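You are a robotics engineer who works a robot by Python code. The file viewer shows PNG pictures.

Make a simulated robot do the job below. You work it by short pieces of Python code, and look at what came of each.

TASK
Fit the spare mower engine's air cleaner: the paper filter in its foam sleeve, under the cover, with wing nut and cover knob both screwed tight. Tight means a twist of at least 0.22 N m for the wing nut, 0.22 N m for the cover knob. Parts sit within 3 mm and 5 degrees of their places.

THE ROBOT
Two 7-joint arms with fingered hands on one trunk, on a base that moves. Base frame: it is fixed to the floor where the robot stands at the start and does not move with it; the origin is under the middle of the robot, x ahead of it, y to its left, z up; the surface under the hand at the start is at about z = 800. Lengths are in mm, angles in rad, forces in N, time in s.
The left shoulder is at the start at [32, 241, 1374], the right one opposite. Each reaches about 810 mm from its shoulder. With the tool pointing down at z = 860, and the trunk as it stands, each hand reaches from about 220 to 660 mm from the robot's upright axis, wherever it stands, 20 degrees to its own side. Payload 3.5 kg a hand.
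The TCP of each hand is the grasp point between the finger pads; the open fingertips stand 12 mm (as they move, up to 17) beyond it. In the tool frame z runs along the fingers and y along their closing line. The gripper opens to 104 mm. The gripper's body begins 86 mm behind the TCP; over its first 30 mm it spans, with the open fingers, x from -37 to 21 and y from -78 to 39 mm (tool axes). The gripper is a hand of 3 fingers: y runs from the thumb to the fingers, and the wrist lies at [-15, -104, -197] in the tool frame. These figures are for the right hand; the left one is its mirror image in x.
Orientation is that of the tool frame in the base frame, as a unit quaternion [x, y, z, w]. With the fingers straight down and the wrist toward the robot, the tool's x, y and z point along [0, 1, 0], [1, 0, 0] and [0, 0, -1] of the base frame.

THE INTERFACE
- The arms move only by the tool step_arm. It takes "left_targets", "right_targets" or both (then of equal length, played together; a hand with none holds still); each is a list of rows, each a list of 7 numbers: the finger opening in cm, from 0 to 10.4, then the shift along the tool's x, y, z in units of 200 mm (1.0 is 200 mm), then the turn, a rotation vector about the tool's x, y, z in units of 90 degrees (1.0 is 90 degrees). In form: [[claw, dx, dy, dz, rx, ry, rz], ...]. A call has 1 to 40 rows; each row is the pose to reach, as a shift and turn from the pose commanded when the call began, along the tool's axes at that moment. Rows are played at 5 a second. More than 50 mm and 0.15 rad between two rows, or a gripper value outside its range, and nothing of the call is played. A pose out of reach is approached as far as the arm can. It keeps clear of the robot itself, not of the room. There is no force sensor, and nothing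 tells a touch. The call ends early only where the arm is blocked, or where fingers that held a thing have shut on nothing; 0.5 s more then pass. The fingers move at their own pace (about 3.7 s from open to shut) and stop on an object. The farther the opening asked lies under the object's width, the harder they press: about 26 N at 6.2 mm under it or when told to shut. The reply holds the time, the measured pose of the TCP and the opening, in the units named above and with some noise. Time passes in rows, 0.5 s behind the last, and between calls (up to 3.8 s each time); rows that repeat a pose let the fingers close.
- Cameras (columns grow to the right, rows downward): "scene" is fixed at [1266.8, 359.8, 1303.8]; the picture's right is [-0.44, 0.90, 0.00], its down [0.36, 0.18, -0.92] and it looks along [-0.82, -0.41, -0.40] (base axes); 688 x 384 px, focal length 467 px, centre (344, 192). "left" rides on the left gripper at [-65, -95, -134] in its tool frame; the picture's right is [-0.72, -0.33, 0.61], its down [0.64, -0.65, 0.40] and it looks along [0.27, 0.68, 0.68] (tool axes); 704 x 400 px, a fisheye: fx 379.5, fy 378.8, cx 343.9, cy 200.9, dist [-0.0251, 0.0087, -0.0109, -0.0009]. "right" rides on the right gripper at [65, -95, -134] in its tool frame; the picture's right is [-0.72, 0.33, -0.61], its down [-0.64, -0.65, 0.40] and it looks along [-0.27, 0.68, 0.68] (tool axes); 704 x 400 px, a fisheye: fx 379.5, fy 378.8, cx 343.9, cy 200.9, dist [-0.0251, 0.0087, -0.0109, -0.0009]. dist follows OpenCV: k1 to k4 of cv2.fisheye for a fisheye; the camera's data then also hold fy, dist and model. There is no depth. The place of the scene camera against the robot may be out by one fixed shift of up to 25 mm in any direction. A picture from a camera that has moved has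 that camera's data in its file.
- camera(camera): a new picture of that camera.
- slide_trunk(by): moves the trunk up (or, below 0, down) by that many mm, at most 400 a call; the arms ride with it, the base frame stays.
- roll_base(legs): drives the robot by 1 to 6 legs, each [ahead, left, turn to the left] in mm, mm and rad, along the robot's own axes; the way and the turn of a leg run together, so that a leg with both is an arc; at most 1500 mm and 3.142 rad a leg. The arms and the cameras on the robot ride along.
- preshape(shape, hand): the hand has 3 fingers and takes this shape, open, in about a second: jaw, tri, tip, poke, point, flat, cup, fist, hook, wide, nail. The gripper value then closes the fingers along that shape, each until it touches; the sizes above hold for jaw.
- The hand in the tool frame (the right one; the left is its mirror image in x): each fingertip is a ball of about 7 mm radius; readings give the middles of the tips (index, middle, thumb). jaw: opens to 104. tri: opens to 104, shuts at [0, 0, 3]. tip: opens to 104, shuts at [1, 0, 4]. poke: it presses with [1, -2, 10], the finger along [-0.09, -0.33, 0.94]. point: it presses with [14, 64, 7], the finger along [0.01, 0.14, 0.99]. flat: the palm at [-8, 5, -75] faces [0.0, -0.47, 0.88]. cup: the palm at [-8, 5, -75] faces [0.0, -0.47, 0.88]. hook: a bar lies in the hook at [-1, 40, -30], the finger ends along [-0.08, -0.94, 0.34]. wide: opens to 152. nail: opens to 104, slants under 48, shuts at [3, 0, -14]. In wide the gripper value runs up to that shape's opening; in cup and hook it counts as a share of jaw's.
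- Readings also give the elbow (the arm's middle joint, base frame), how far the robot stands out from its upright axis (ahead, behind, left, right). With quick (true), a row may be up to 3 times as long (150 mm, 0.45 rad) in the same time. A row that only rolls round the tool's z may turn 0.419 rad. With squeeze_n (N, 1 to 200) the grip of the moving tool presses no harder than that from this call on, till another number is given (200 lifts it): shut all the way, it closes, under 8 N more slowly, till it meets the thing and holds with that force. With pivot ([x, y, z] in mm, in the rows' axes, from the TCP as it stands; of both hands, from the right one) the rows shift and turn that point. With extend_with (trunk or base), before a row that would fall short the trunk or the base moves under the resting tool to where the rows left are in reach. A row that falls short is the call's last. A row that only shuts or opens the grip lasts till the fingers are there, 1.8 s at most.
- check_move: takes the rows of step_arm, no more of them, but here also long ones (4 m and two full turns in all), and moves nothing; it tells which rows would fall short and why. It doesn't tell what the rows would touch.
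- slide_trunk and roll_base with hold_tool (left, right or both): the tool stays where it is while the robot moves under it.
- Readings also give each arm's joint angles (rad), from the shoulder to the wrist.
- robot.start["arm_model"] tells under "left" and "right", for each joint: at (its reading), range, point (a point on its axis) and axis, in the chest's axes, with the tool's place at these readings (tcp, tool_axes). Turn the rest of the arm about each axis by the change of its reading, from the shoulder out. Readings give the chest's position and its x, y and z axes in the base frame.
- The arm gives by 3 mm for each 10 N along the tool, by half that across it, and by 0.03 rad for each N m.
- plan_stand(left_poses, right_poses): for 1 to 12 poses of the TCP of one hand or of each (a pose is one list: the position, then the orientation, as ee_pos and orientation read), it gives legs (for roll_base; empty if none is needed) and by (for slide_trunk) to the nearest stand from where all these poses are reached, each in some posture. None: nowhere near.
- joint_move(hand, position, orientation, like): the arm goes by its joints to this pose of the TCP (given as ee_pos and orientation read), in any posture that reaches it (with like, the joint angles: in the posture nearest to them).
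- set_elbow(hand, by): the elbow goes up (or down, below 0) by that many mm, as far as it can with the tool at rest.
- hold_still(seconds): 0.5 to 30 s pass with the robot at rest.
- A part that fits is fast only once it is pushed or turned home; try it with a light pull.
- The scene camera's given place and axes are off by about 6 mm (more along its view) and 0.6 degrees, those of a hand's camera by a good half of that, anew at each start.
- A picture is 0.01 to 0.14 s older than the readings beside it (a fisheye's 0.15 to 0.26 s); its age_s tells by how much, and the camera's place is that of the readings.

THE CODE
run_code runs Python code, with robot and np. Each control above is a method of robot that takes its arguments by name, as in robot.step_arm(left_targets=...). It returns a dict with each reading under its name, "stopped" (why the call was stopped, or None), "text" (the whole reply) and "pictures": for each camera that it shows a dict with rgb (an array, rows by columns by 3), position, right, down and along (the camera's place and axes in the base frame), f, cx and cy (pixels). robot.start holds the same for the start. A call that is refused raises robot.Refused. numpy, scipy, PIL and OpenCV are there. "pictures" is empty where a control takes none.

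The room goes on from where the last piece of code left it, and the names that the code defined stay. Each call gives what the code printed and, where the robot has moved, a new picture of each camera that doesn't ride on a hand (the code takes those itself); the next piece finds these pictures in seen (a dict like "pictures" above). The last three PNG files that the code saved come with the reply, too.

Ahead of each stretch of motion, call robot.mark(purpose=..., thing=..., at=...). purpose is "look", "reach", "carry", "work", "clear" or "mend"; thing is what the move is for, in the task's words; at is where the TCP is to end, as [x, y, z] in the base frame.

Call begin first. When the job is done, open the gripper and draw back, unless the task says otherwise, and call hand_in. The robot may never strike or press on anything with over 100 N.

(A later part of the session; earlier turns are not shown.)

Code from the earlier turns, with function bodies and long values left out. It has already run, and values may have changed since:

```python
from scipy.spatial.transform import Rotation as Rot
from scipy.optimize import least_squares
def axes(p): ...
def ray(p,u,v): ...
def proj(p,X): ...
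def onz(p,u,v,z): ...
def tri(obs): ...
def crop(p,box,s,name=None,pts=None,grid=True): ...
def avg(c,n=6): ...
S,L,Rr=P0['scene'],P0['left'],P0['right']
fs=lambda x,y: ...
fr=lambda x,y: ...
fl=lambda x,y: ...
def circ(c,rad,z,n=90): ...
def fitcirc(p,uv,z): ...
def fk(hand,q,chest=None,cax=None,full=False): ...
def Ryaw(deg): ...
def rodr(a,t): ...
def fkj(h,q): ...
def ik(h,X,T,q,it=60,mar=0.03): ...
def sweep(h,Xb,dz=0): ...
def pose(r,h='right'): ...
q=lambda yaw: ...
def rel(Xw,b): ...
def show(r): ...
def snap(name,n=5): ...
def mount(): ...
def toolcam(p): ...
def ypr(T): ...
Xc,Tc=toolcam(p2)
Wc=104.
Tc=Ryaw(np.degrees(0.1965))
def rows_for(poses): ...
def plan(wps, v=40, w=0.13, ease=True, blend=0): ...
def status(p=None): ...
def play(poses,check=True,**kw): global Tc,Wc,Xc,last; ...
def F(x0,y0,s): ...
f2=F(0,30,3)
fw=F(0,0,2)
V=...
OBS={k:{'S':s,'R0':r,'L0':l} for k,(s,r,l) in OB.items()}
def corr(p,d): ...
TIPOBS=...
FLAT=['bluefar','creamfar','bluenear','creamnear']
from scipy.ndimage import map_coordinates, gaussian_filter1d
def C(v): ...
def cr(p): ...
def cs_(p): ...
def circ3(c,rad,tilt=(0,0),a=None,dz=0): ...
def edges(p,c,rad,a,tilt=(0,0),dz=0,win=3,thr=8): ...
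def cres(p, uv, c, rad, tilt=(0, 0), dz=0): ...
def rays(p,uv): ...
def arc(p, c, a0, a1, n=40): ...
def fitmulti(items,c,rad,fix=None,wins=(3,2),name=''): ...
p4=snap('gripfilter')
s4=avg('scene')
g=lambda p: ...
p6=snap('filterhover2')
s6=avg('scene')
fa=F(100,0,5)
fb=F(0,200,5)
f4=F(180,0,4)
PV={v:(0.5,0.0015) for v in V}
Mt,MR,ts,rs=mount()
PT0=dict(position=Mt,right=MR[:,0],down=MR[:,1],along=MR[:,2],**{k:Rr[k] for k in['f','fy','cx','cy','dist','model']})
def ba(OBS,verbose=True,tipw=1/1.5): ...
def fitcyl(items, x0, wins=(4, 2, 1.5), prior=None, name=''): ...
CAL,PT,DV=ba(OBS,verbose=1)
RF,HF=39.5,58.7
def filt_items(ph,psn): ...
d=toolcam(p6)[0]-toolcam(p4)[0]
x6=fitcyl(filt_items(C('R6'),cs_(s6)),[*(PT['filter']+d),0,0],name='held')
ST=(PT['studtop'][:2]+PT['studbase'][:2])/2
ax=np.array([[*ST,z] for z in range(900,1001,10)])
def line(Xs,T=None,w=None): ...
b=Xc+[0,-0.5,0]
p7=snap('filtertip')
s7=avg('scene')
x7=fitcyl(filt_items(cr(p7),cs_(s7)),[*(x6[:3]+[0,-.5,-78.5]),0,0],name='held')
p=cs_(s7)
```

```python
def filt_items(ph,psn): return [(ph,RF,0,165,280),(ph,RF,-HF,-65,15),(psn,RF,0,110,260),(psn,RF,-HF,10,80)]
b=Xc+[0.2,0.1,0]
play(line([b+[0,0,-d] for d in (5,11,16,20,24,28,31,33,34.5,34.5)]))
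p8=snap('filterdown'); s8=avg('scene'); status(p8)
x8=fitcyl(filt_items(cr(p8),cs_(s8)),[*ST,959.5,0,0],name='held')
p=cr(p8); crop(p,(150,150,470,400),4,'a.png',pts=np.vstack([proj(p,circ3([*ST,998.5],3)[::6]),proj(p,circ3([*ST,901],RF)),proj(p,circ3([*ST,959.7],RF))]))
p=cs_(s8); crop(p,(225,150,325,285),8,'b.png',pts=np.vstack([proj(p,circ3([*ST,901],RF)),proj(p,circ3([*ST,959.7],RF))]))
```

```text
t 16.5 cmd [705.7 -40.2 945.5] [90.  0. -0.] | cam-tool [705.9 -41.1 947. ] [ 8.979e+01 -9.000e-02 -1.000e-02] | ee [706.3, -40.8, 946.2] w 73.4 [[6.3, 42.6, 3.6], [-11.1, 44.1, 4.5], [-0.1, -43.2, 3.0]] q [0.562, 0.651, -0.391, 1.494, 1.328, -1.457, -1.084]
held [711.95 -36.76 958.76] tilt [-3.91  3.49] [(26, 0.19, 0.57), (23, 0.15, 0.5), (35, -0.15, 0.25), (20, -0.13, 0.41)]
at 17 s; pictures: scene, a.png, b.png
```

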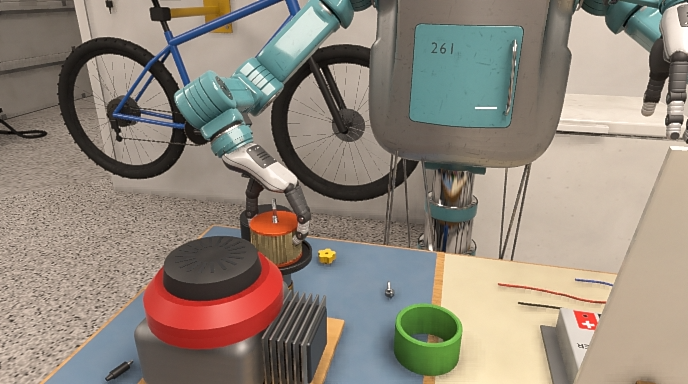

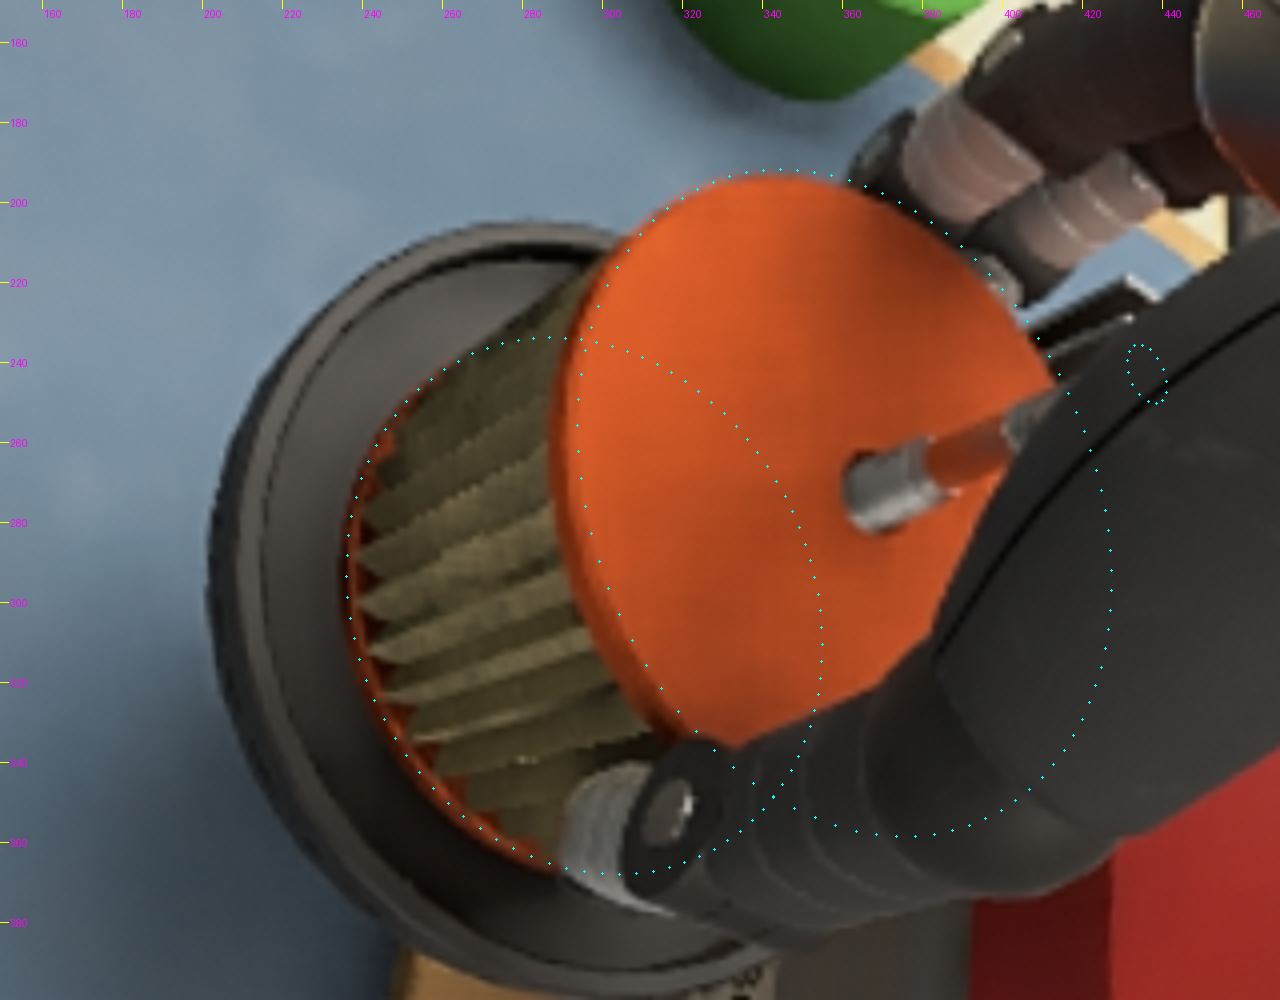

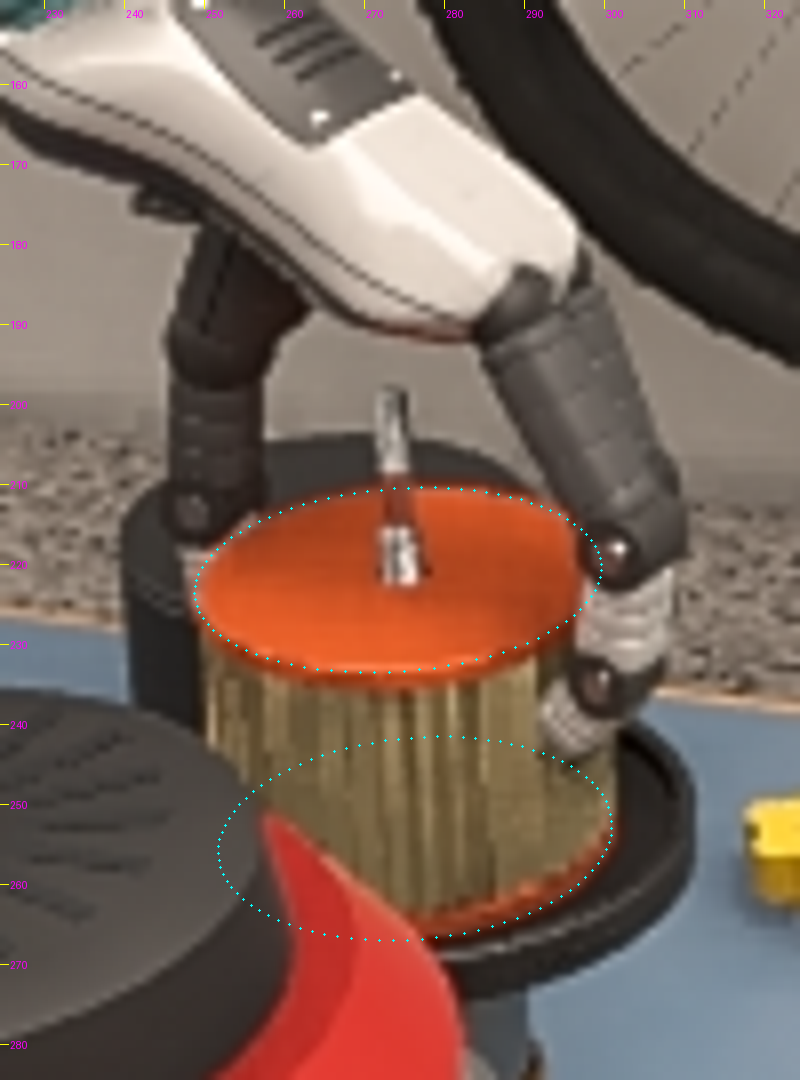

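```python
xs=fitmulti([(C('R2'),100,260),(C('R1'),100,260),(C('R0'),90,270),(C('S'),90,270),(C('R3'),90,200),(C('R6'),130,270)],[705,217,853],47.7,name='sleeve out')
xi=fitmulti([(C('R2'),0,360),(C('R1'),0,360),(C('R0'),0,360),(C('S'),0,360),(C('R3'),0,200),(C('R6'),0,360)],xs[:3],40,name='sleeve in')
xsb=fitmulti([(C('R2'),-70,70),(C('R1'),-70,70),(C('R0'),-70,70),(C('S'),-70,70),(C('R6'),-70,50),(C('R4'),10,70)],[*xs[:2],801],47.5,name='sleeve bottom')
robot.mark(purpose='clear',thing='paper filter',at=[705.7,-40.2,1030])
last=robot.preshape(shape='wide',hand='right'); Wc=152; status()
robot.mark(purpose='reach',thing='foam sleeve',at=[704,217,840])
ps=plan([([705.7,-40.2,1035],Ryaw(90),128),([700,90,1035],Ryaw(85),128),([704,217,935],Ryaw(80),128),([704,217,885],Ryaw(80),128)],v=38,blend=0.7)
ps+=ps[-1:]
print(np.array([p[0] for p in ps]).round())
play(ps)
p9=snap('oversleeve'); s9=avg('scene'); status(p9)
p=cr(p9); crop(p,(100,120,470,400),4,'a.png',pts=np.vstack([proj(p,circ3(xs[:3],xs[3])),proj(p,circ3(xi[:3],xi[3])),proj(p,circ3(xsb[:3],xsb[3]))]))
p=cs_(s9); crop(p,(225,180,325,285),10,'b.png',pts=np.vstack([proj(p,circ3([*ST,901],RF)),proj(p,circ3([*ST,959.7],RF))]))
```

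```text
sleeve out [705.85 216.73 853.33  47.35] [(40, 0.17), (40, 0.13), (40, 0.15), (40, 0.15), (35, 0.31), (40, 0.19)]
sleeve in [705.83 216.98 853.33  40.09] [(40, 0.28), (40, 0.21), (34, 0.21), (40, 0.24), (38, 0.25), (38, 0.19)]
sleeve bottom [705.8  217.09 801.71  47.42] [(40, 0.11), (39, 0.11), (40, 0.31), (40, 0.19), (40, 0.11), (40, 0.33)]
t 17.4 cmd [705.7 -40.2 945.5] [90.  0. -0.] | cam-tool [708.1 -40.1 946. ] [ 8.981e+01 -8.000e-02 -1.100e-01] | ee [706.9, -39.4, 944.2] w 147.0 [[5.9, 80.4, -13.2], [-11.1, 82.4, -12.2], [-0.2, -81.6, -12.0]] q [0.564, 0.648, -0.393, 1.487, 1.326, -1.457, -1.086]
[[ 706.  -40.  964.]
 [ 706.  -40. 1000.]
 [ 705.  -32. 1028.]
 [ 704.   -3. 1035.]
 [ 702.   33. 1035.]
 [ 701.   69. 1035.]
 [ 700.  102. 1024.]
 [ 701.  131. 1003.]
 [ 702.  159.  980.]
 [ 703.  188.  958.]
 [ 704.  211.  933.]
 [ 704.  217.  900.]
 [ 704.  217.  885.]
 [ 704.  217.  885.]]
t 20.5 cmd [704. 217. 885.] [80.  0. -0.] | cam-tool [703.7 217.2 885.4] [7.99e+01 3.00e-02 2.00e-02] | ee [705.1, 216.3, 885.6] w 128.2 [[5.9, 69.6, -4.2], [-11.1, 71.4, -3.2], [0.1, -71.1, -4.4]] q [0.731, 0.091, -0.716, 1.134, 0.88, -1.108, -0.695]
at 21 s; pictures: scene, a.png, b.png
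```

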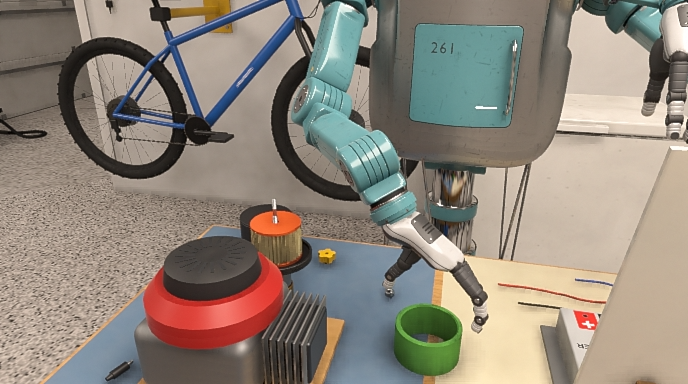

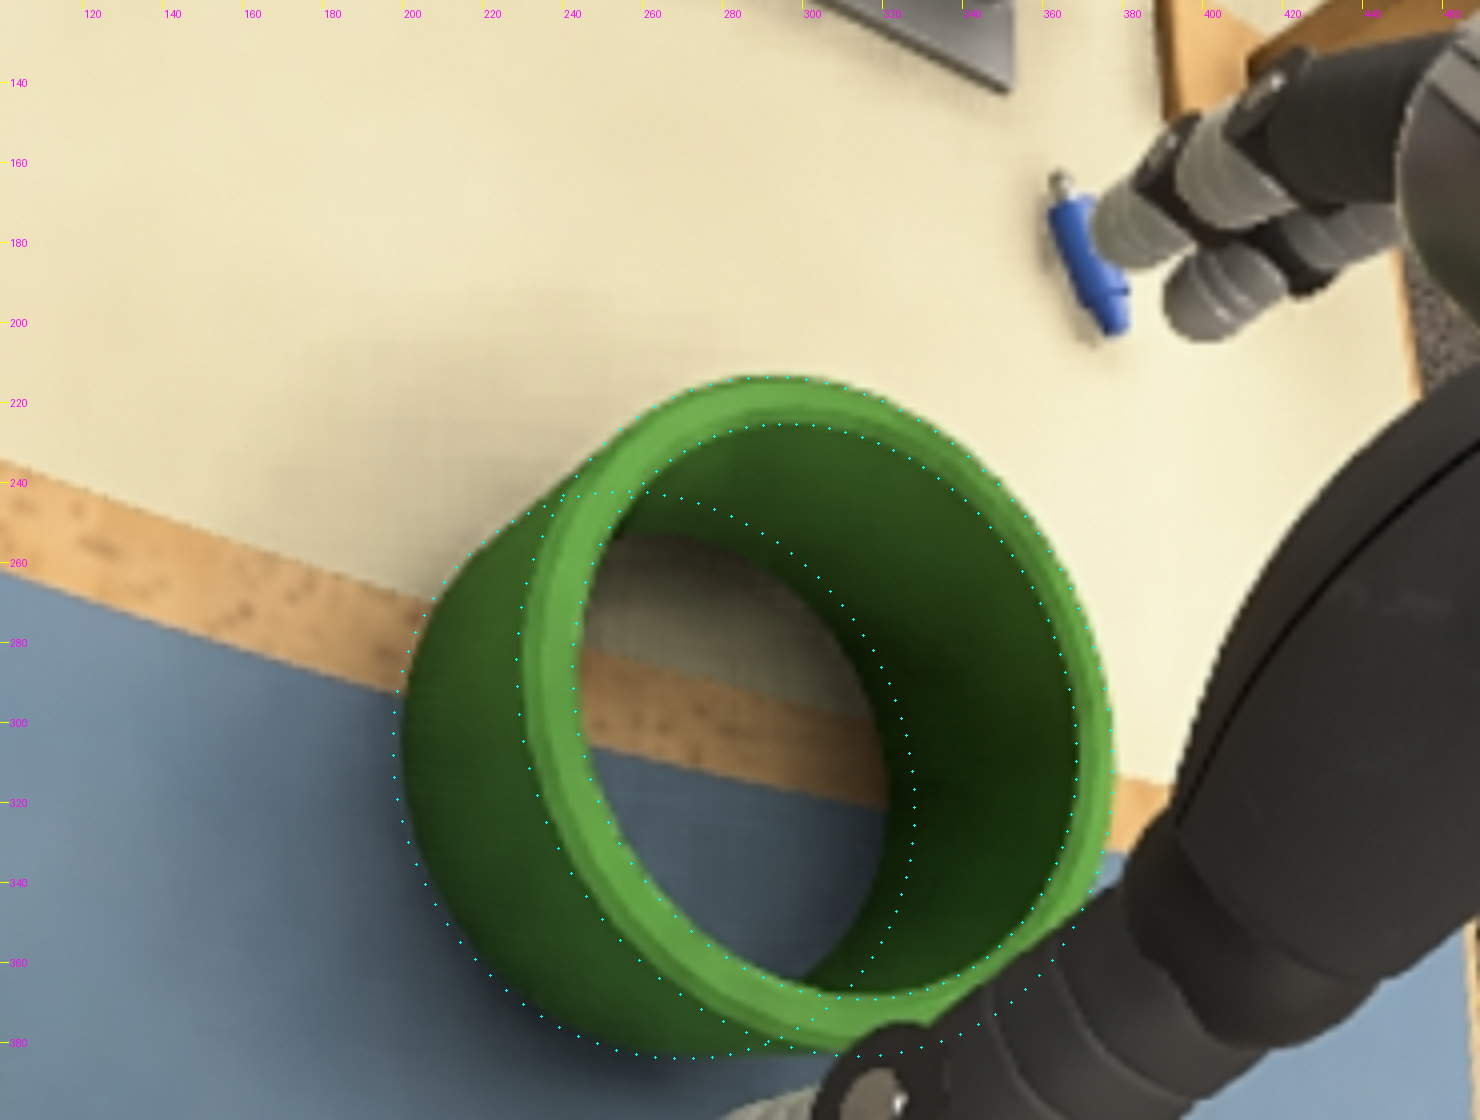

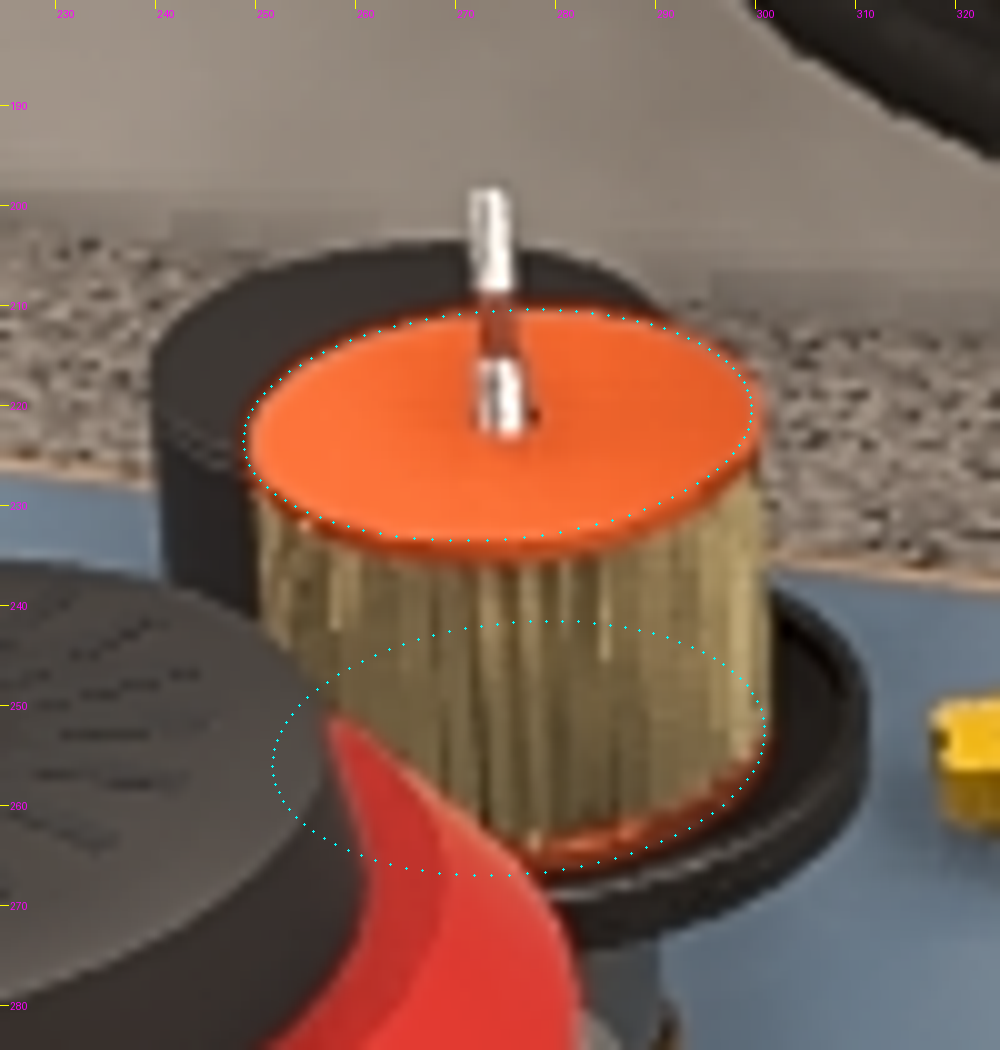

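```python
ps=plan([([704.4,217.1,842],Ryaw(80),112)],v=20)
ps+=[(ps[-1][0],ps[-1][1],0)]
play(ps,squeeze_n=10)
p10=snap('gripsleeve'); s10=avg('scene'); status(p10)
p=cr(p10); crop(p,(150,120,470,400),4,'a.png',pts=np.vstack([proj(p,circ3(xs[:3],xs[3])),proj(p,circ3(xi[:3],xi[3])),proj(p,circ3(xsb[:3],xsb[3]))]))
p=cs_(s10); crop(p,(370,250,500,384),8,'b.png',pts=np.vstack([proj(p,circ3(xs[:3],xs[3])),proj(p,circ3(xi[:3],xi[3])),proj(p,circ3(xsb[:3],xsb[3]))]))
```

```text
t 23.4 cmd [704.4 217.1 842. ] [80.  0. -0.] | cam-tool [704.9 217.7 844.2] [ 7.981e+01  7.000e-02 -1.900e-01] | ee [705.6, 217.3, 843.0] w 97.2 [[6.0, 57.5, 3.6], [-11.1, 53.5, 4.2], [-0.3, -55.4, 2.9]] q [0.726, 0.045, -0.716, 0.958, 0.904, -0.998, -0.813]
at 23 s; pictures: scene, a.png, b.png
```

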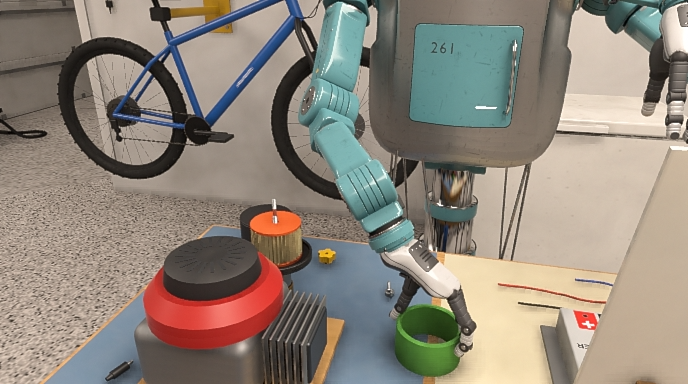

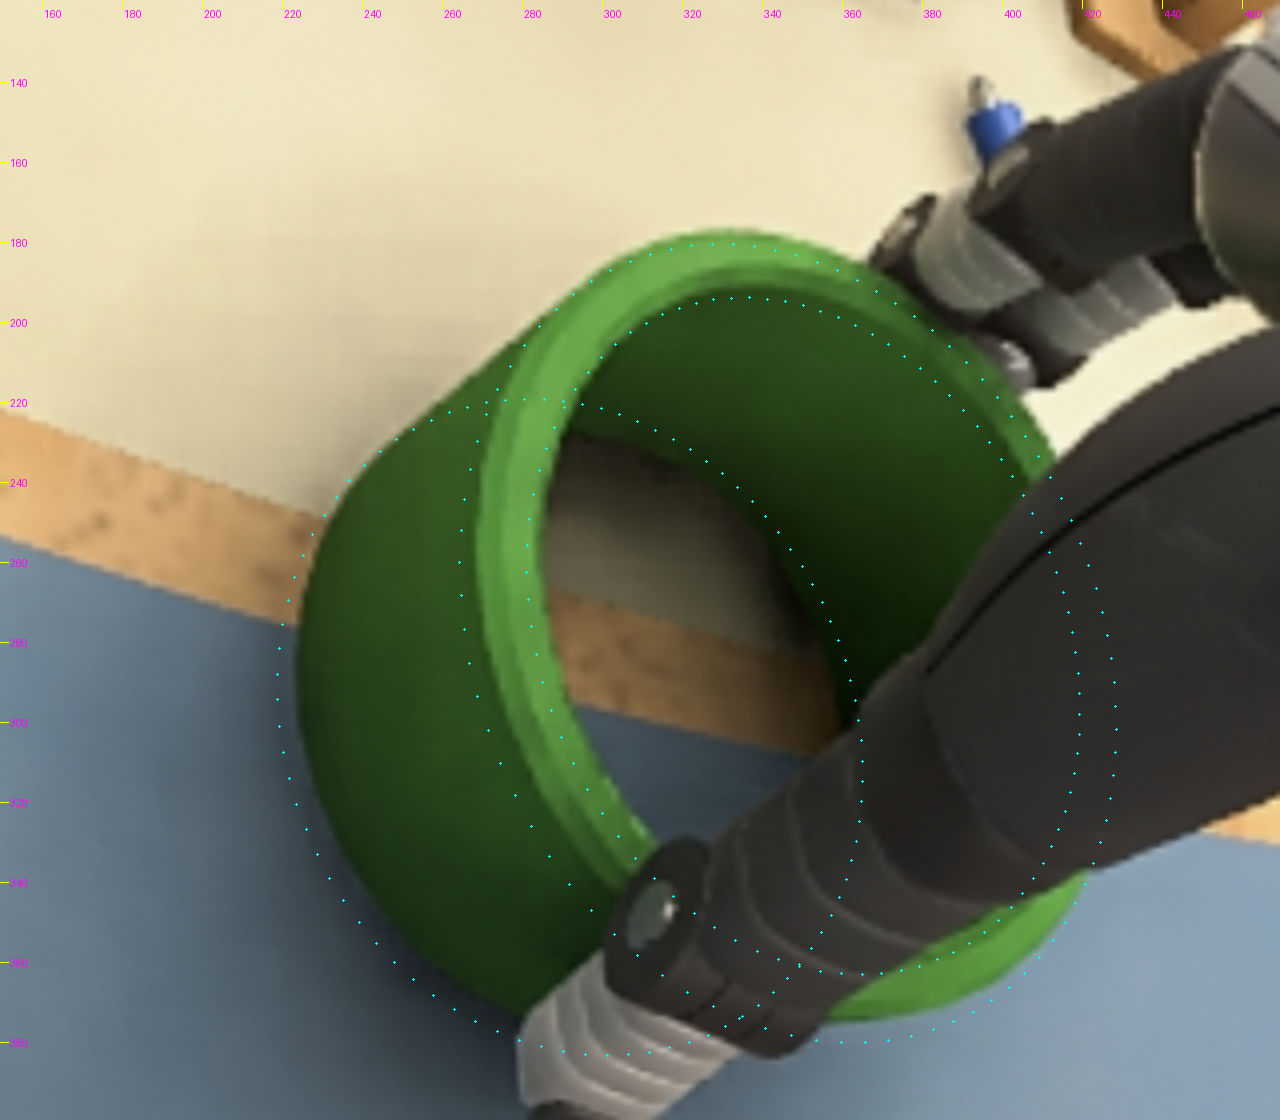

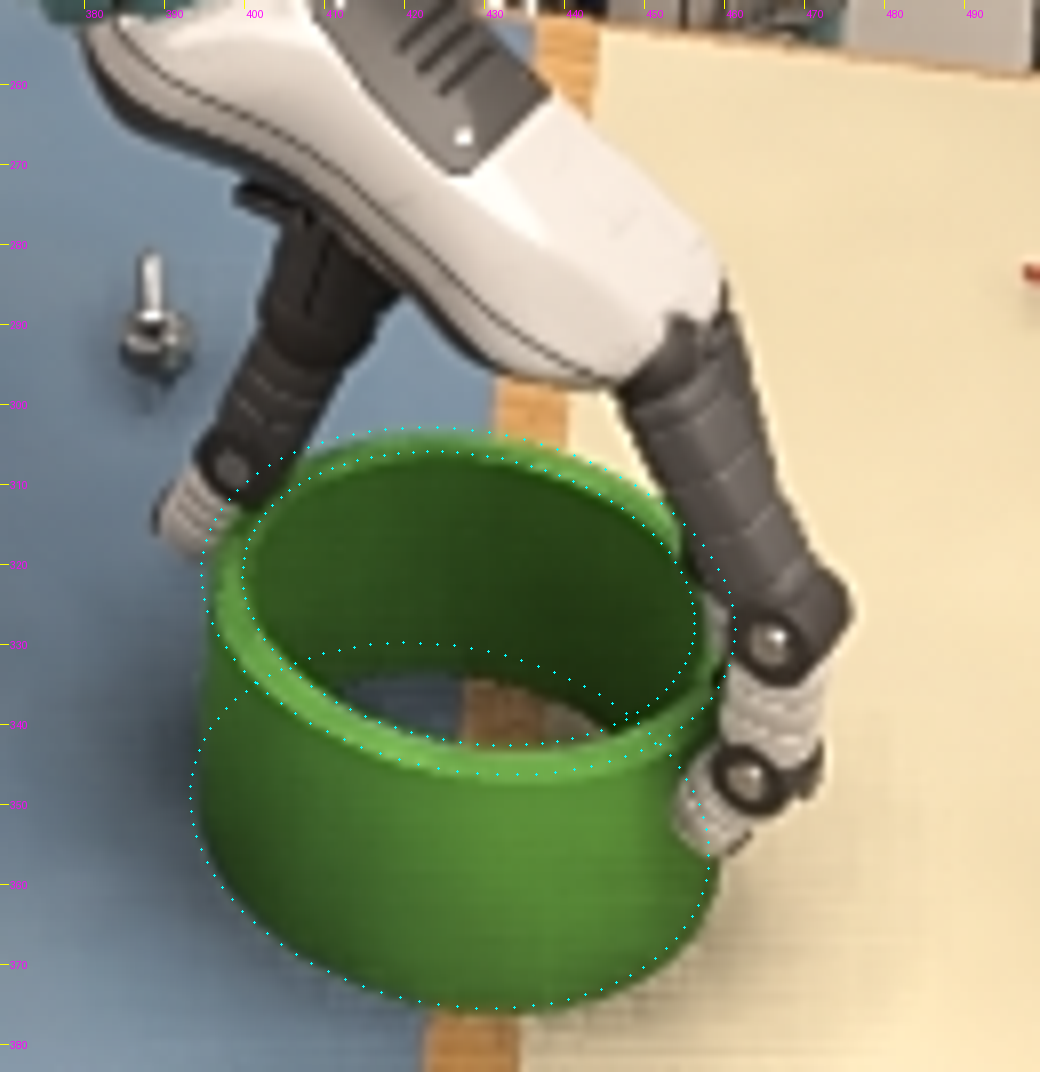

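```python
RO,RI,HS=47.4,40.1,51.7
def slv_items(ph,psn): return [(ph,RO,0,165,270),(ph,RI,0,165,370),(ph,RO,-HS,-65,15),(psn,RO,0,190,260),(psn,RI,0,-90,30),(psn,RO,-HS,-70,70)]
x10=fitcyl(slv_items(cr(p10),cs_(s10)),[706,219.5,853.3,0,0],name='gripped',wins=(3,2,1.5))
robot.mark(purpose='carry',thing='foam sleeve',at=[707,-42,942])
b=Xc.copy()
play(line([b+[0,0,d] for d in (6,18,36,52,60,60)]))
p11=snap('sleeveup'); s11=avg('scene'); status(p11)
x11=fitcyl(slv_items(cr(p11),cs_(s11)),x10+[0,0,60,0,0],name='lifted',wins=(3,2,1.5))
def slv_pts(p,x): return np.vstack([proj(p,circ3(x[:3],RO,x[3:])),proj(p,circ3(x[:3],RI,x[3:])),proj(p,circ3(x[:3],RO,x[3:],dz=-HS))])
p=cr(p11); crop(p,(150,120,470,400),4,'a.png',pts=slv_pts(p,x11))
p=cs_(s11); crop(p,(370,220,500,354),8,'b.png',pts=slv_pts(p,x11))
```

```text
gripped [706.81 219.46 853.63] tilt [ 0.31 -0.39] [(21, 0.06, 0.17), (46, 0.03, 0.28), (24, 0.34, 0.4), (16, -0.1, 0.2), (31, -0.07, 0.11), (39, 0.11, 0.12)]
t 24.8 cmd [704.4 217.1 902. ] [80.  0. -0.] | cam-tool [705.  218.3 901.7] [ 7.983e+01 -9.000e-02  4.000e-02] | ee [704.7, 217.0, 901.4] w 94.4 [[6.0, 55.9, 3.2], [-11.2, 50.9, 3.7], [-0.3, -55.4, 2.9]] q [0.742, 0.101, -0.709, 1.185, 0.873, -1.148, -0.66]
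lifted [706.48 217.85 913.13] tilt [-0.08 -3.07] [(7, -0.92, 0.92), (31, -0.13, 0.38), (20, -0.18, 0.33), (17, 0.07, 0.26), (34, -0.0, 0.12), (39, -0.17, 0.22)]
at 25 s; pictures: scene, a.png, b.png
```

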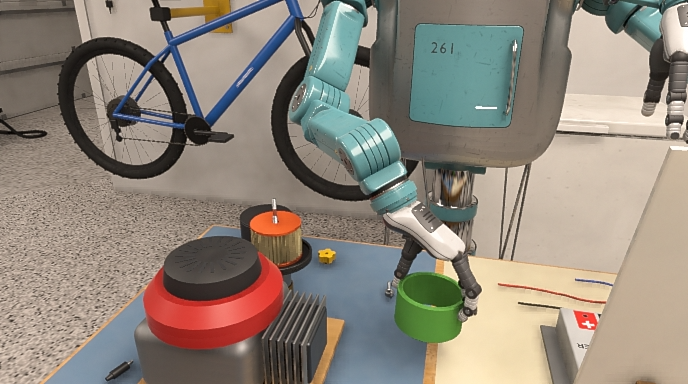

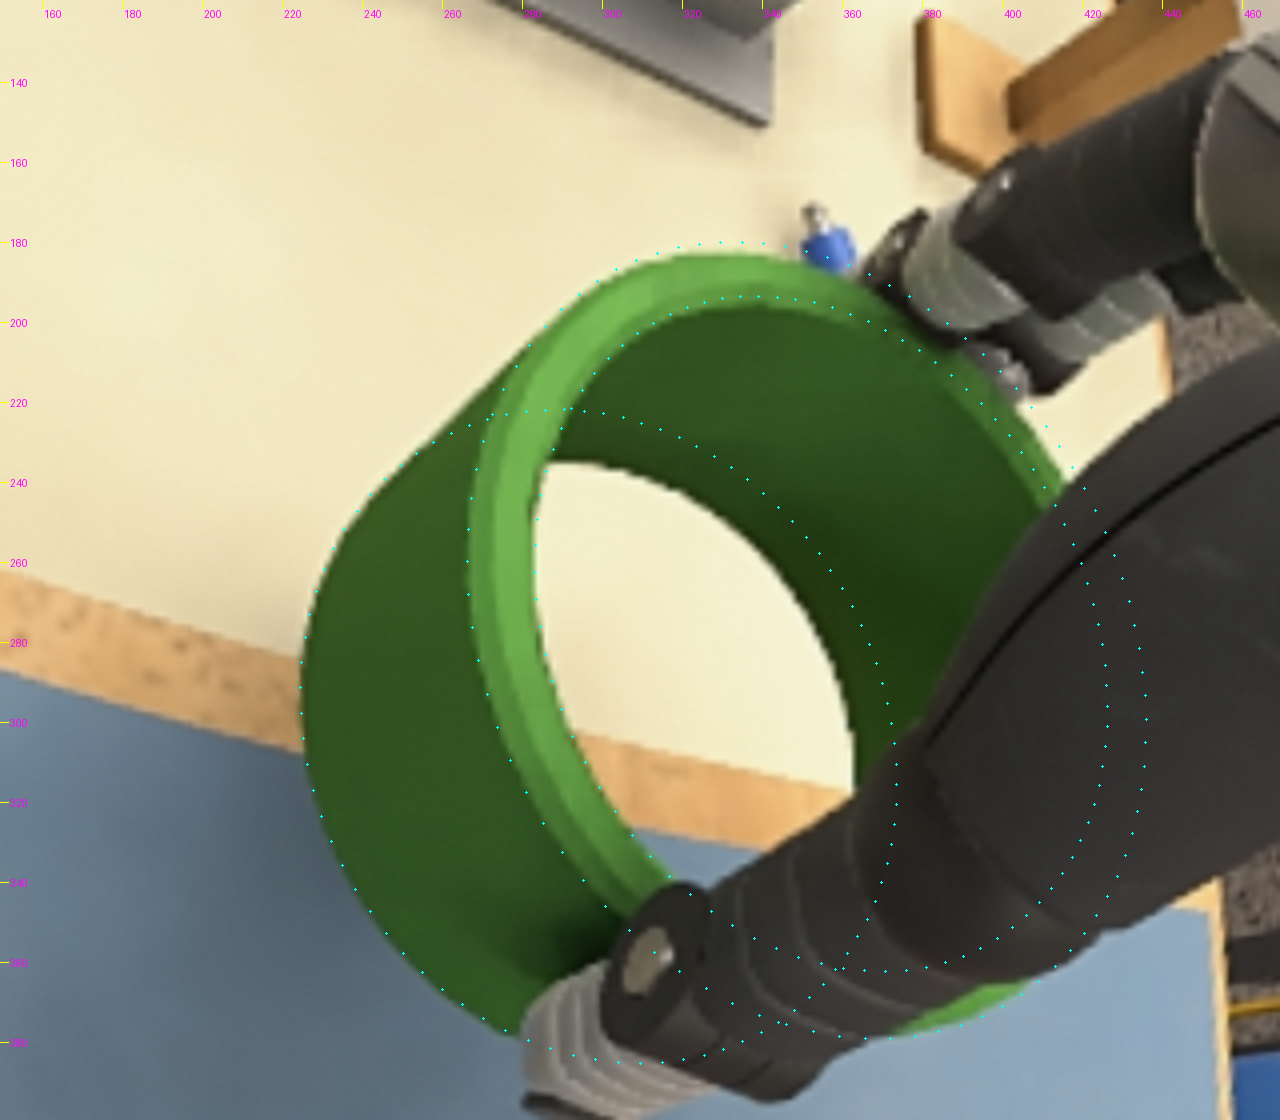

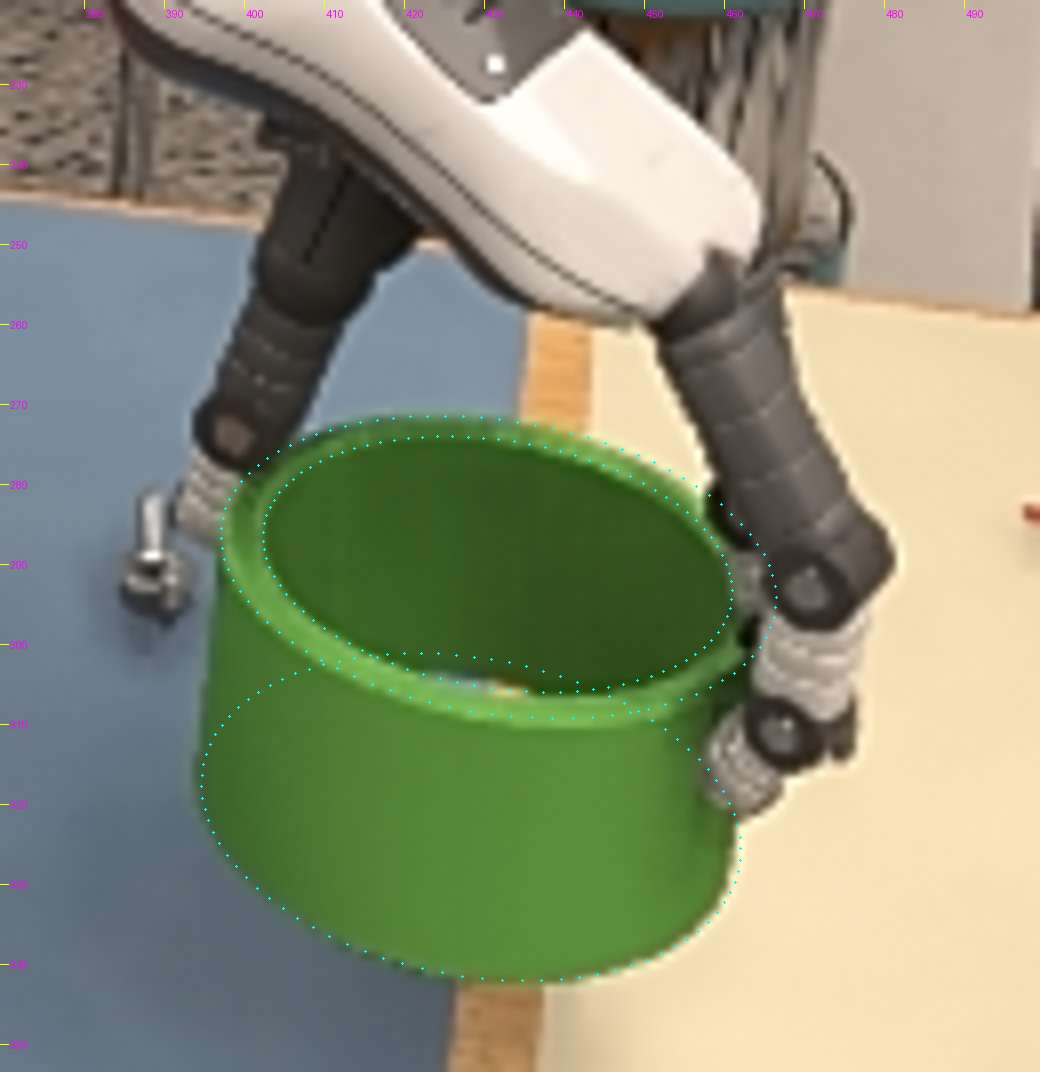

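```python
def ring(x,r,dz,a,yaw):
    # x: cx,cy,cz,tx,ty,e_top,e_bot ; e = radial squeeze along the closing line
    e=x[5]+(x[6]-x[5])*(-dz/HS); rr=r-e*np.cos(2*(a-np.radians(yaw)))
    return x[:3]+np.c_[rr*np.cos(a),rr*np.sin(a),np.full(len(a),dz)]@Rot.from_rotvec([x[3],x[4],0]).as_matrix().T
def edges_c(p,f,a,win=3,thr=6,sign=None):
    uv=proj(p,f(a)); t=proj(p,f(a+1e-3))-uv; t/=np.linalg.norm(t,axis=1)[:,None]; n=np.c_[t[:,1],-t[:,0]]
    s=np.arange(-win-1,win+1.01,.1); out=[];aa=[]; H,W=p['rgb'].shape[:2]; img=p['rgb'].astype(float)
    for k in range(len(a)):
        q=uv[k]+s[:,None]*n[k]
        if q.min()<0 or q[:,0].max()>W-1 or q[:,1].max()>H-1: continue
        pr=np.mean([np.stack([map_coordinates(img[...,ch],[q[:,1]+o*t[k,1],q[:,0]+o*t[k,0]],order=1,mode='nearest') for ch in range(3)],1) for o in(-.7,0,.7)],0)
        g=np.linalg.norm(gaussian_filter1d(pr,5,axis=0,order=1,mode='nearest'),axis=1)*10; g2=g[10:-10]; i=g2.argmax()
        if g2[i]>thr and 0<i<len(g2)-1: out.append(q[i+10]); aa.append(a[k])
    return np.array(out).reshape(-1,2),np.array(aa)
def cres_c(p,f,uv,a):
    a=a.copy()
    for _ in range(2):
        q=proj(p,f(a)); t=(proj(p,f(a+1e-3))-q)/1e-3; a=a+np.clip(((uv-q)*t).sum(1)/(t*t).sum(1),-.2,.2)
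    q=proj(p,f(a)); t=proj(p,f(a+1e-3))-q; t/=np.linalg.norm(t,axis=1)[:,None]
    return (uv-q)[:,0]*t[:,1]-(uv-q)[:,1]*t[:,0]
def fitoval(items,x0,yaw,wins=(4,2.5,1.5),name='',prior=(50,50,50,.2,.2,5,5)):
    x=np.array(x0,float); x0=x.copy()
    for win in wins:
        E=[(p,r,dz,*edges_c(p,lambda a:ring(x,r,dz,a,yaw),arc(p,x,a0,a1,int(abs(a1-a0)/4)+3),win=win if 'fy' in p else min(win,1.8))) for p,r,dz,a0,a1 in items]
        E=[e for e in E if len(e[3])]
        rs=lambda y:[cres_c(p,lambda a:ring(y,r,dz,a,yaw),uv,a) for p,r,dz,uv,a in E]
        s=least_squares(lambda y:np.concatenate(rs(y)+[np.tile((y-x0)/np.array(prior)*.1,9)]),x,loss='soft_l1',f_scale=.3,x_scale=[1,1,1,.02,.02,1,1]); x=s.x
    bot=x[:3]+Rot.from_rotvec([x[3],x[4],0]).apply([0,0,-HS])
    print(name,x[:3].round(2),'tilt',np.degrees(x[3:5]).round(2),'oval',x[5:].round(2),'bottom',bot.round(2),[(len(r),round(float(np.median(r)),2),round(float(np.median(np.abs(r))),2)) for r in rs(x)]); return x
A90=np.linspace(0,2*np.pi,90,endpoint=False)
def slv_pts(p,x,yaw): return np.vstack([proj(p,ring(x,r,dz,A90,yaw)) for r in(RO,RI) for dz in(0,-HS)])
def slv_items(ph,psn): return [(ph,RO,0,165,270),(ph,RI,0,165,370),(ph,RO,-HS,-65,15),(ph,RI,-HS,150,240),(psn,RO,0,190,260),(psn,RI,0,-90,30),(psn,RO,-HS,-85,85)]
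x9=fitoval(slv_items(cr(p9),cs_(s9)),[705.8,217,853.3,0,0,0,0],80,name='free',wins=(2,1.5))
x10=fitoval(slv_items(cr(p10),cs_(s10)),[*x10[:5],0,0],80,name='gripped',wins=(2,1.5))
x11=fitoval(slv_items(cr(p11),cs_(s11)),[*x11[:5],1,1],80,name='lifted')
_=fitoval(slv_items(cr(p11),cs_(s11))[:4],x11,80,name='lifted hand')
p=cr(p11); crop(p,(150,120,470,400),4,'a.png',pts=slv_pts(p,x11,80))
p=cs_(s11); crop(p,(370,220,500,354),8,'b.png',pts=slv_pts(p,x11,80))
```

```text
free [706.42 217.29 853.74] tilt [ 0.15 -0.22] oval [ 0.19 -0.19] bottom [706.62 217.42 802.04] [(29, 0.34, 0.35), (54, 0.17, 0.26), (23, 0.27, 0.37), (20, -0.21, 0.21), (20, -0.06, 0.16), (33, 0.21, 0.22), (45, 0.13, 0.14)]
gripped [706.93 219.22 853.87] tilt [ 0.64 -0.32] oval [0.33 0.17] bottom [707.22 219.8  802.18] [(20, 0.16, 0.26), (46, 0.01, 0.3), (23, 0.19, 0.27), (14, -0.15, 0.4), (15, -0.09, 0.19), (31, -0.07, 0.23), (45, 0.08, 0.1)]
lifted [706.82 217.39 912.66] tilt [-1.23 -2.95] oval [ 0.37 -0.17] bottom [709.48 216.28 861.04] [(23, 0.53, 0.64), (43, 0.15, 0.22), (23, 0.37, 0.64), (25, -0.1, 0.2), (16, -0.03, 0.21), (32, 0.43, 0.43), (44, 0.12, 0.18)]
lifted hand [707.46 218.32 911.04] tilt [-0.73 -2.72] oval [0.42 0.09] bottom [709.92 217.67 859.4 ] [(23, 0.08, 0.22), (43, 0.01, 0.18), (23, -0.1, 0.11), (25, -0.02, 0.1)]
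at 25 s; pictures: a.png, b.png
```

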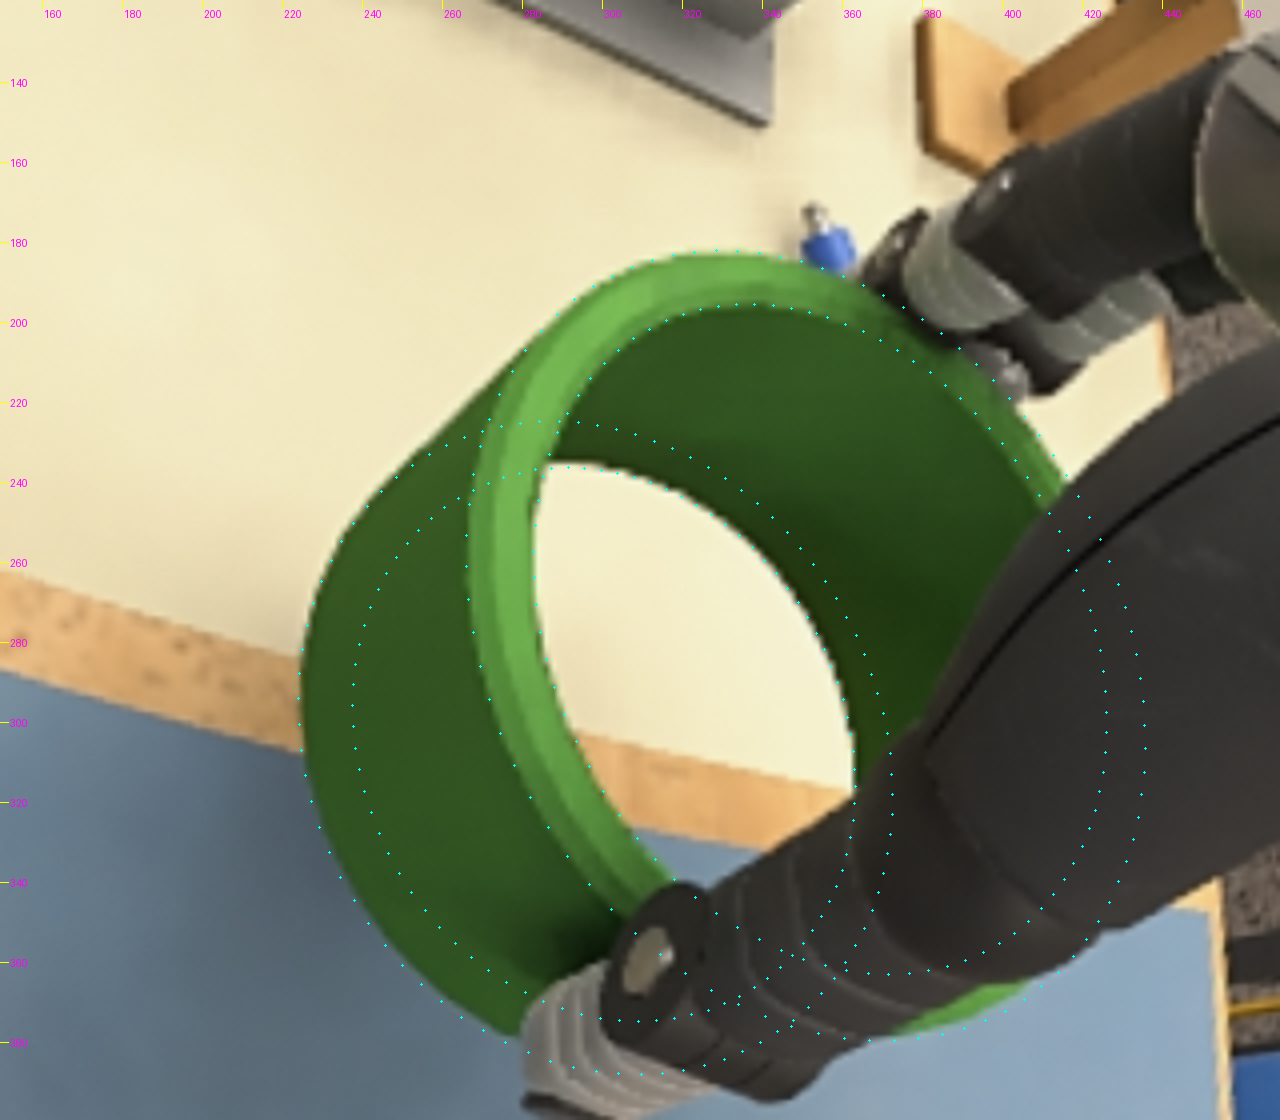

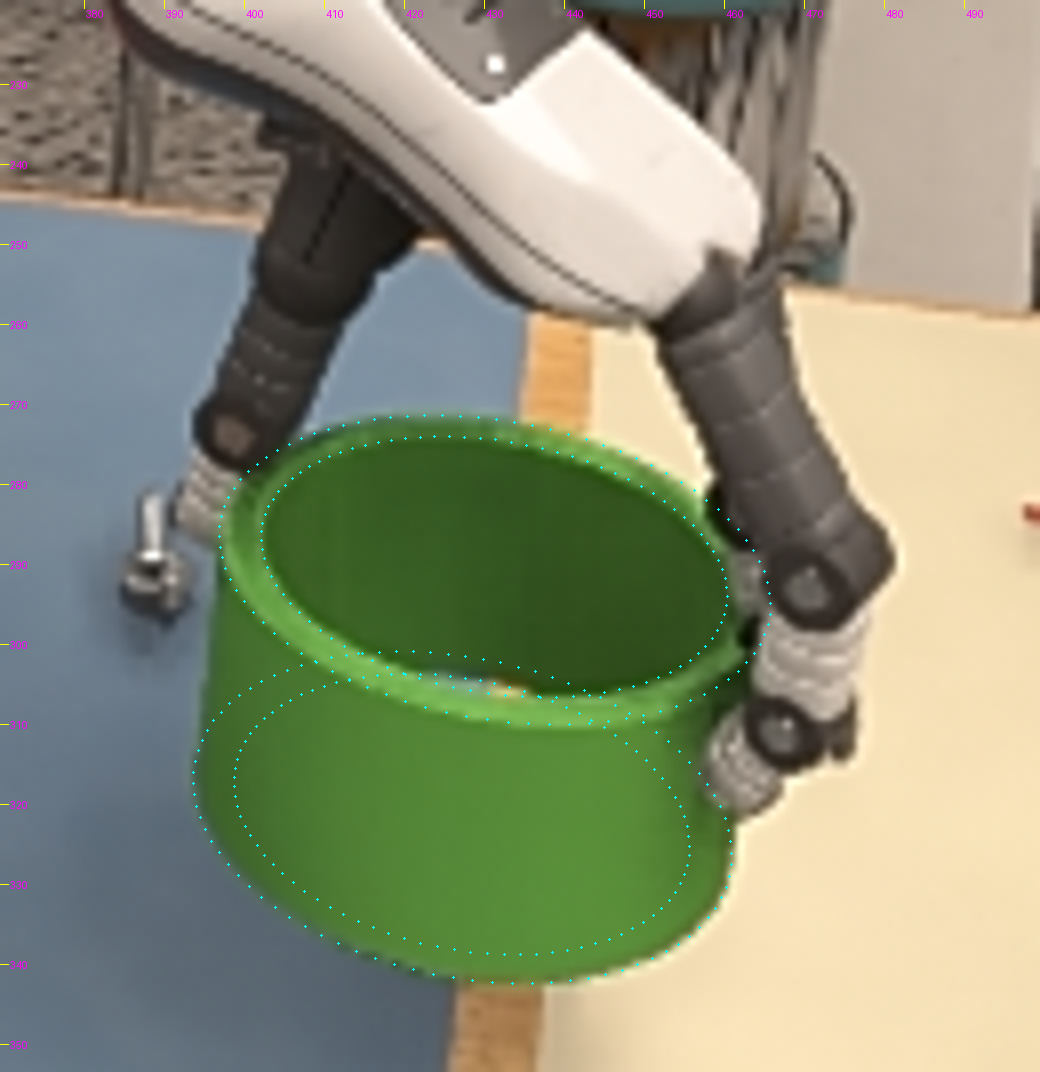

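```python
def aim(x,goal,dz=0,Tref=None):
    # hand command that levels the held part (pose x) and puts its axis point at depth dz at goal
    Rm=Rot.from_rotvec([x[3],x[4],0]); pt=x[:3]+Rm.apply([0,0,dz]); Rf=Rm.inv().as_matrix()
    return np.array(goal)-Rf@(pt-Xc),Rf@Tc
xx=x11.copy(); xx[3]=np.radians(-1.1); xx[4]=np.radians(-2.7)
Xg,Tg=aim(xx,[*ST,970],-HS); print(Xg,ypr(Tg))
ps=plan([([704,200,985],Tg,0),([704,80,1068],Tg,0),(Xg+[0,0,52],Tg,0),(Xg,Tg,0)],v=32,blend=0.7)
ps+=ps[-1:]
print(np.array([p[0] for p in ps]).round())
play(ps)
p12=snap('sleevehover'); s12=avg('scene'); status(p12)
x12=fitoval(slv_items(cr(p12),cs_(s12)),[*ST,970+HS,0,0,0,0],80,name='hover')
x12h=fitoval(slv_items(cr(p12),cs_(s12))[:4],x12,80,name='hover hand')
p=cr(p12); crop(p,(150,120,470,400),4,'a.png',pts=np.vstack([slv_pts(p,x12,80),proj(p,circ3([*ST,959.7],RF))]))
p=cs_(s12); crop(p,(215,140,335,285),8,'b.png',pts=np.vstack([slv_pts(p,x12,80),proj(p,circ3([*ST,959.7],RF))]))
```

```text
[ 706.12895444  -39.46429549 1011.1640706 ] [79.97  2.7   1.1 ]
[[ 704.  214.  917.]
 [ 704.  208.  948.]
 [ 704.  199.  977.]
 [ 704.  180.  999.]
 [ 704.  154. 1017.]
 [ 704.  129. 1034.]
 [ 704.  103. 1052.]
 [ 704.   76. 1065.]
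 [ 705.   46. 1067.]
 [ 705.   14. 1065.]
 [ 706.  -17. 1064.]
 [ 706.  -37. 1052.]
 [ 706.  -39. 1024.]
 [ 706.  -39. 1011.]
 [ 706.  -39. 1011.]]
t 28.0 cmd [ 706.1  -39.5 1011.2] [79.97  2.7   1.1 ] | cam-tool [ 705.8  -39.9 1011.8] [79.83  2.75  1.15] | ee [707.4, -40.2, 1011.6] w 94.6 [[5.2, 56.0, 3.6], [-10.9, 49.4, 5.4], [0.1, -57.2, 2.6]] q [0.607, 0.719, -0.356, 1.642, 1.368, -1.492, -0.773]
hover [ 707.7   -38.36 1020.18] tilt [-0.99 -0.82] oval [-1.9  1.5] bottom [708.44 -39.25 968.49] [(11, -0.87, 0.87), (39, 0.02, 0.42), (8, 0.15, 0.5), (8, 0.25, 0.25), (13, 0.03, 0.22), (21, -0.22, 0.69), (41, 0.07, 0.25)]
hover hand [ 706.5   -39.19 1021.3 ] tilt [-2.48  0.71] oval [-2.41 -0.59] bottom [705.86 -41.43 969.65] [(9, -0.19, 0.31), (42, -0.03, 0.4), (23, 0.12, 0.26), (20, 0.14, 0.16)]
at 28 s; pictures: scene, a.png, b.png
```

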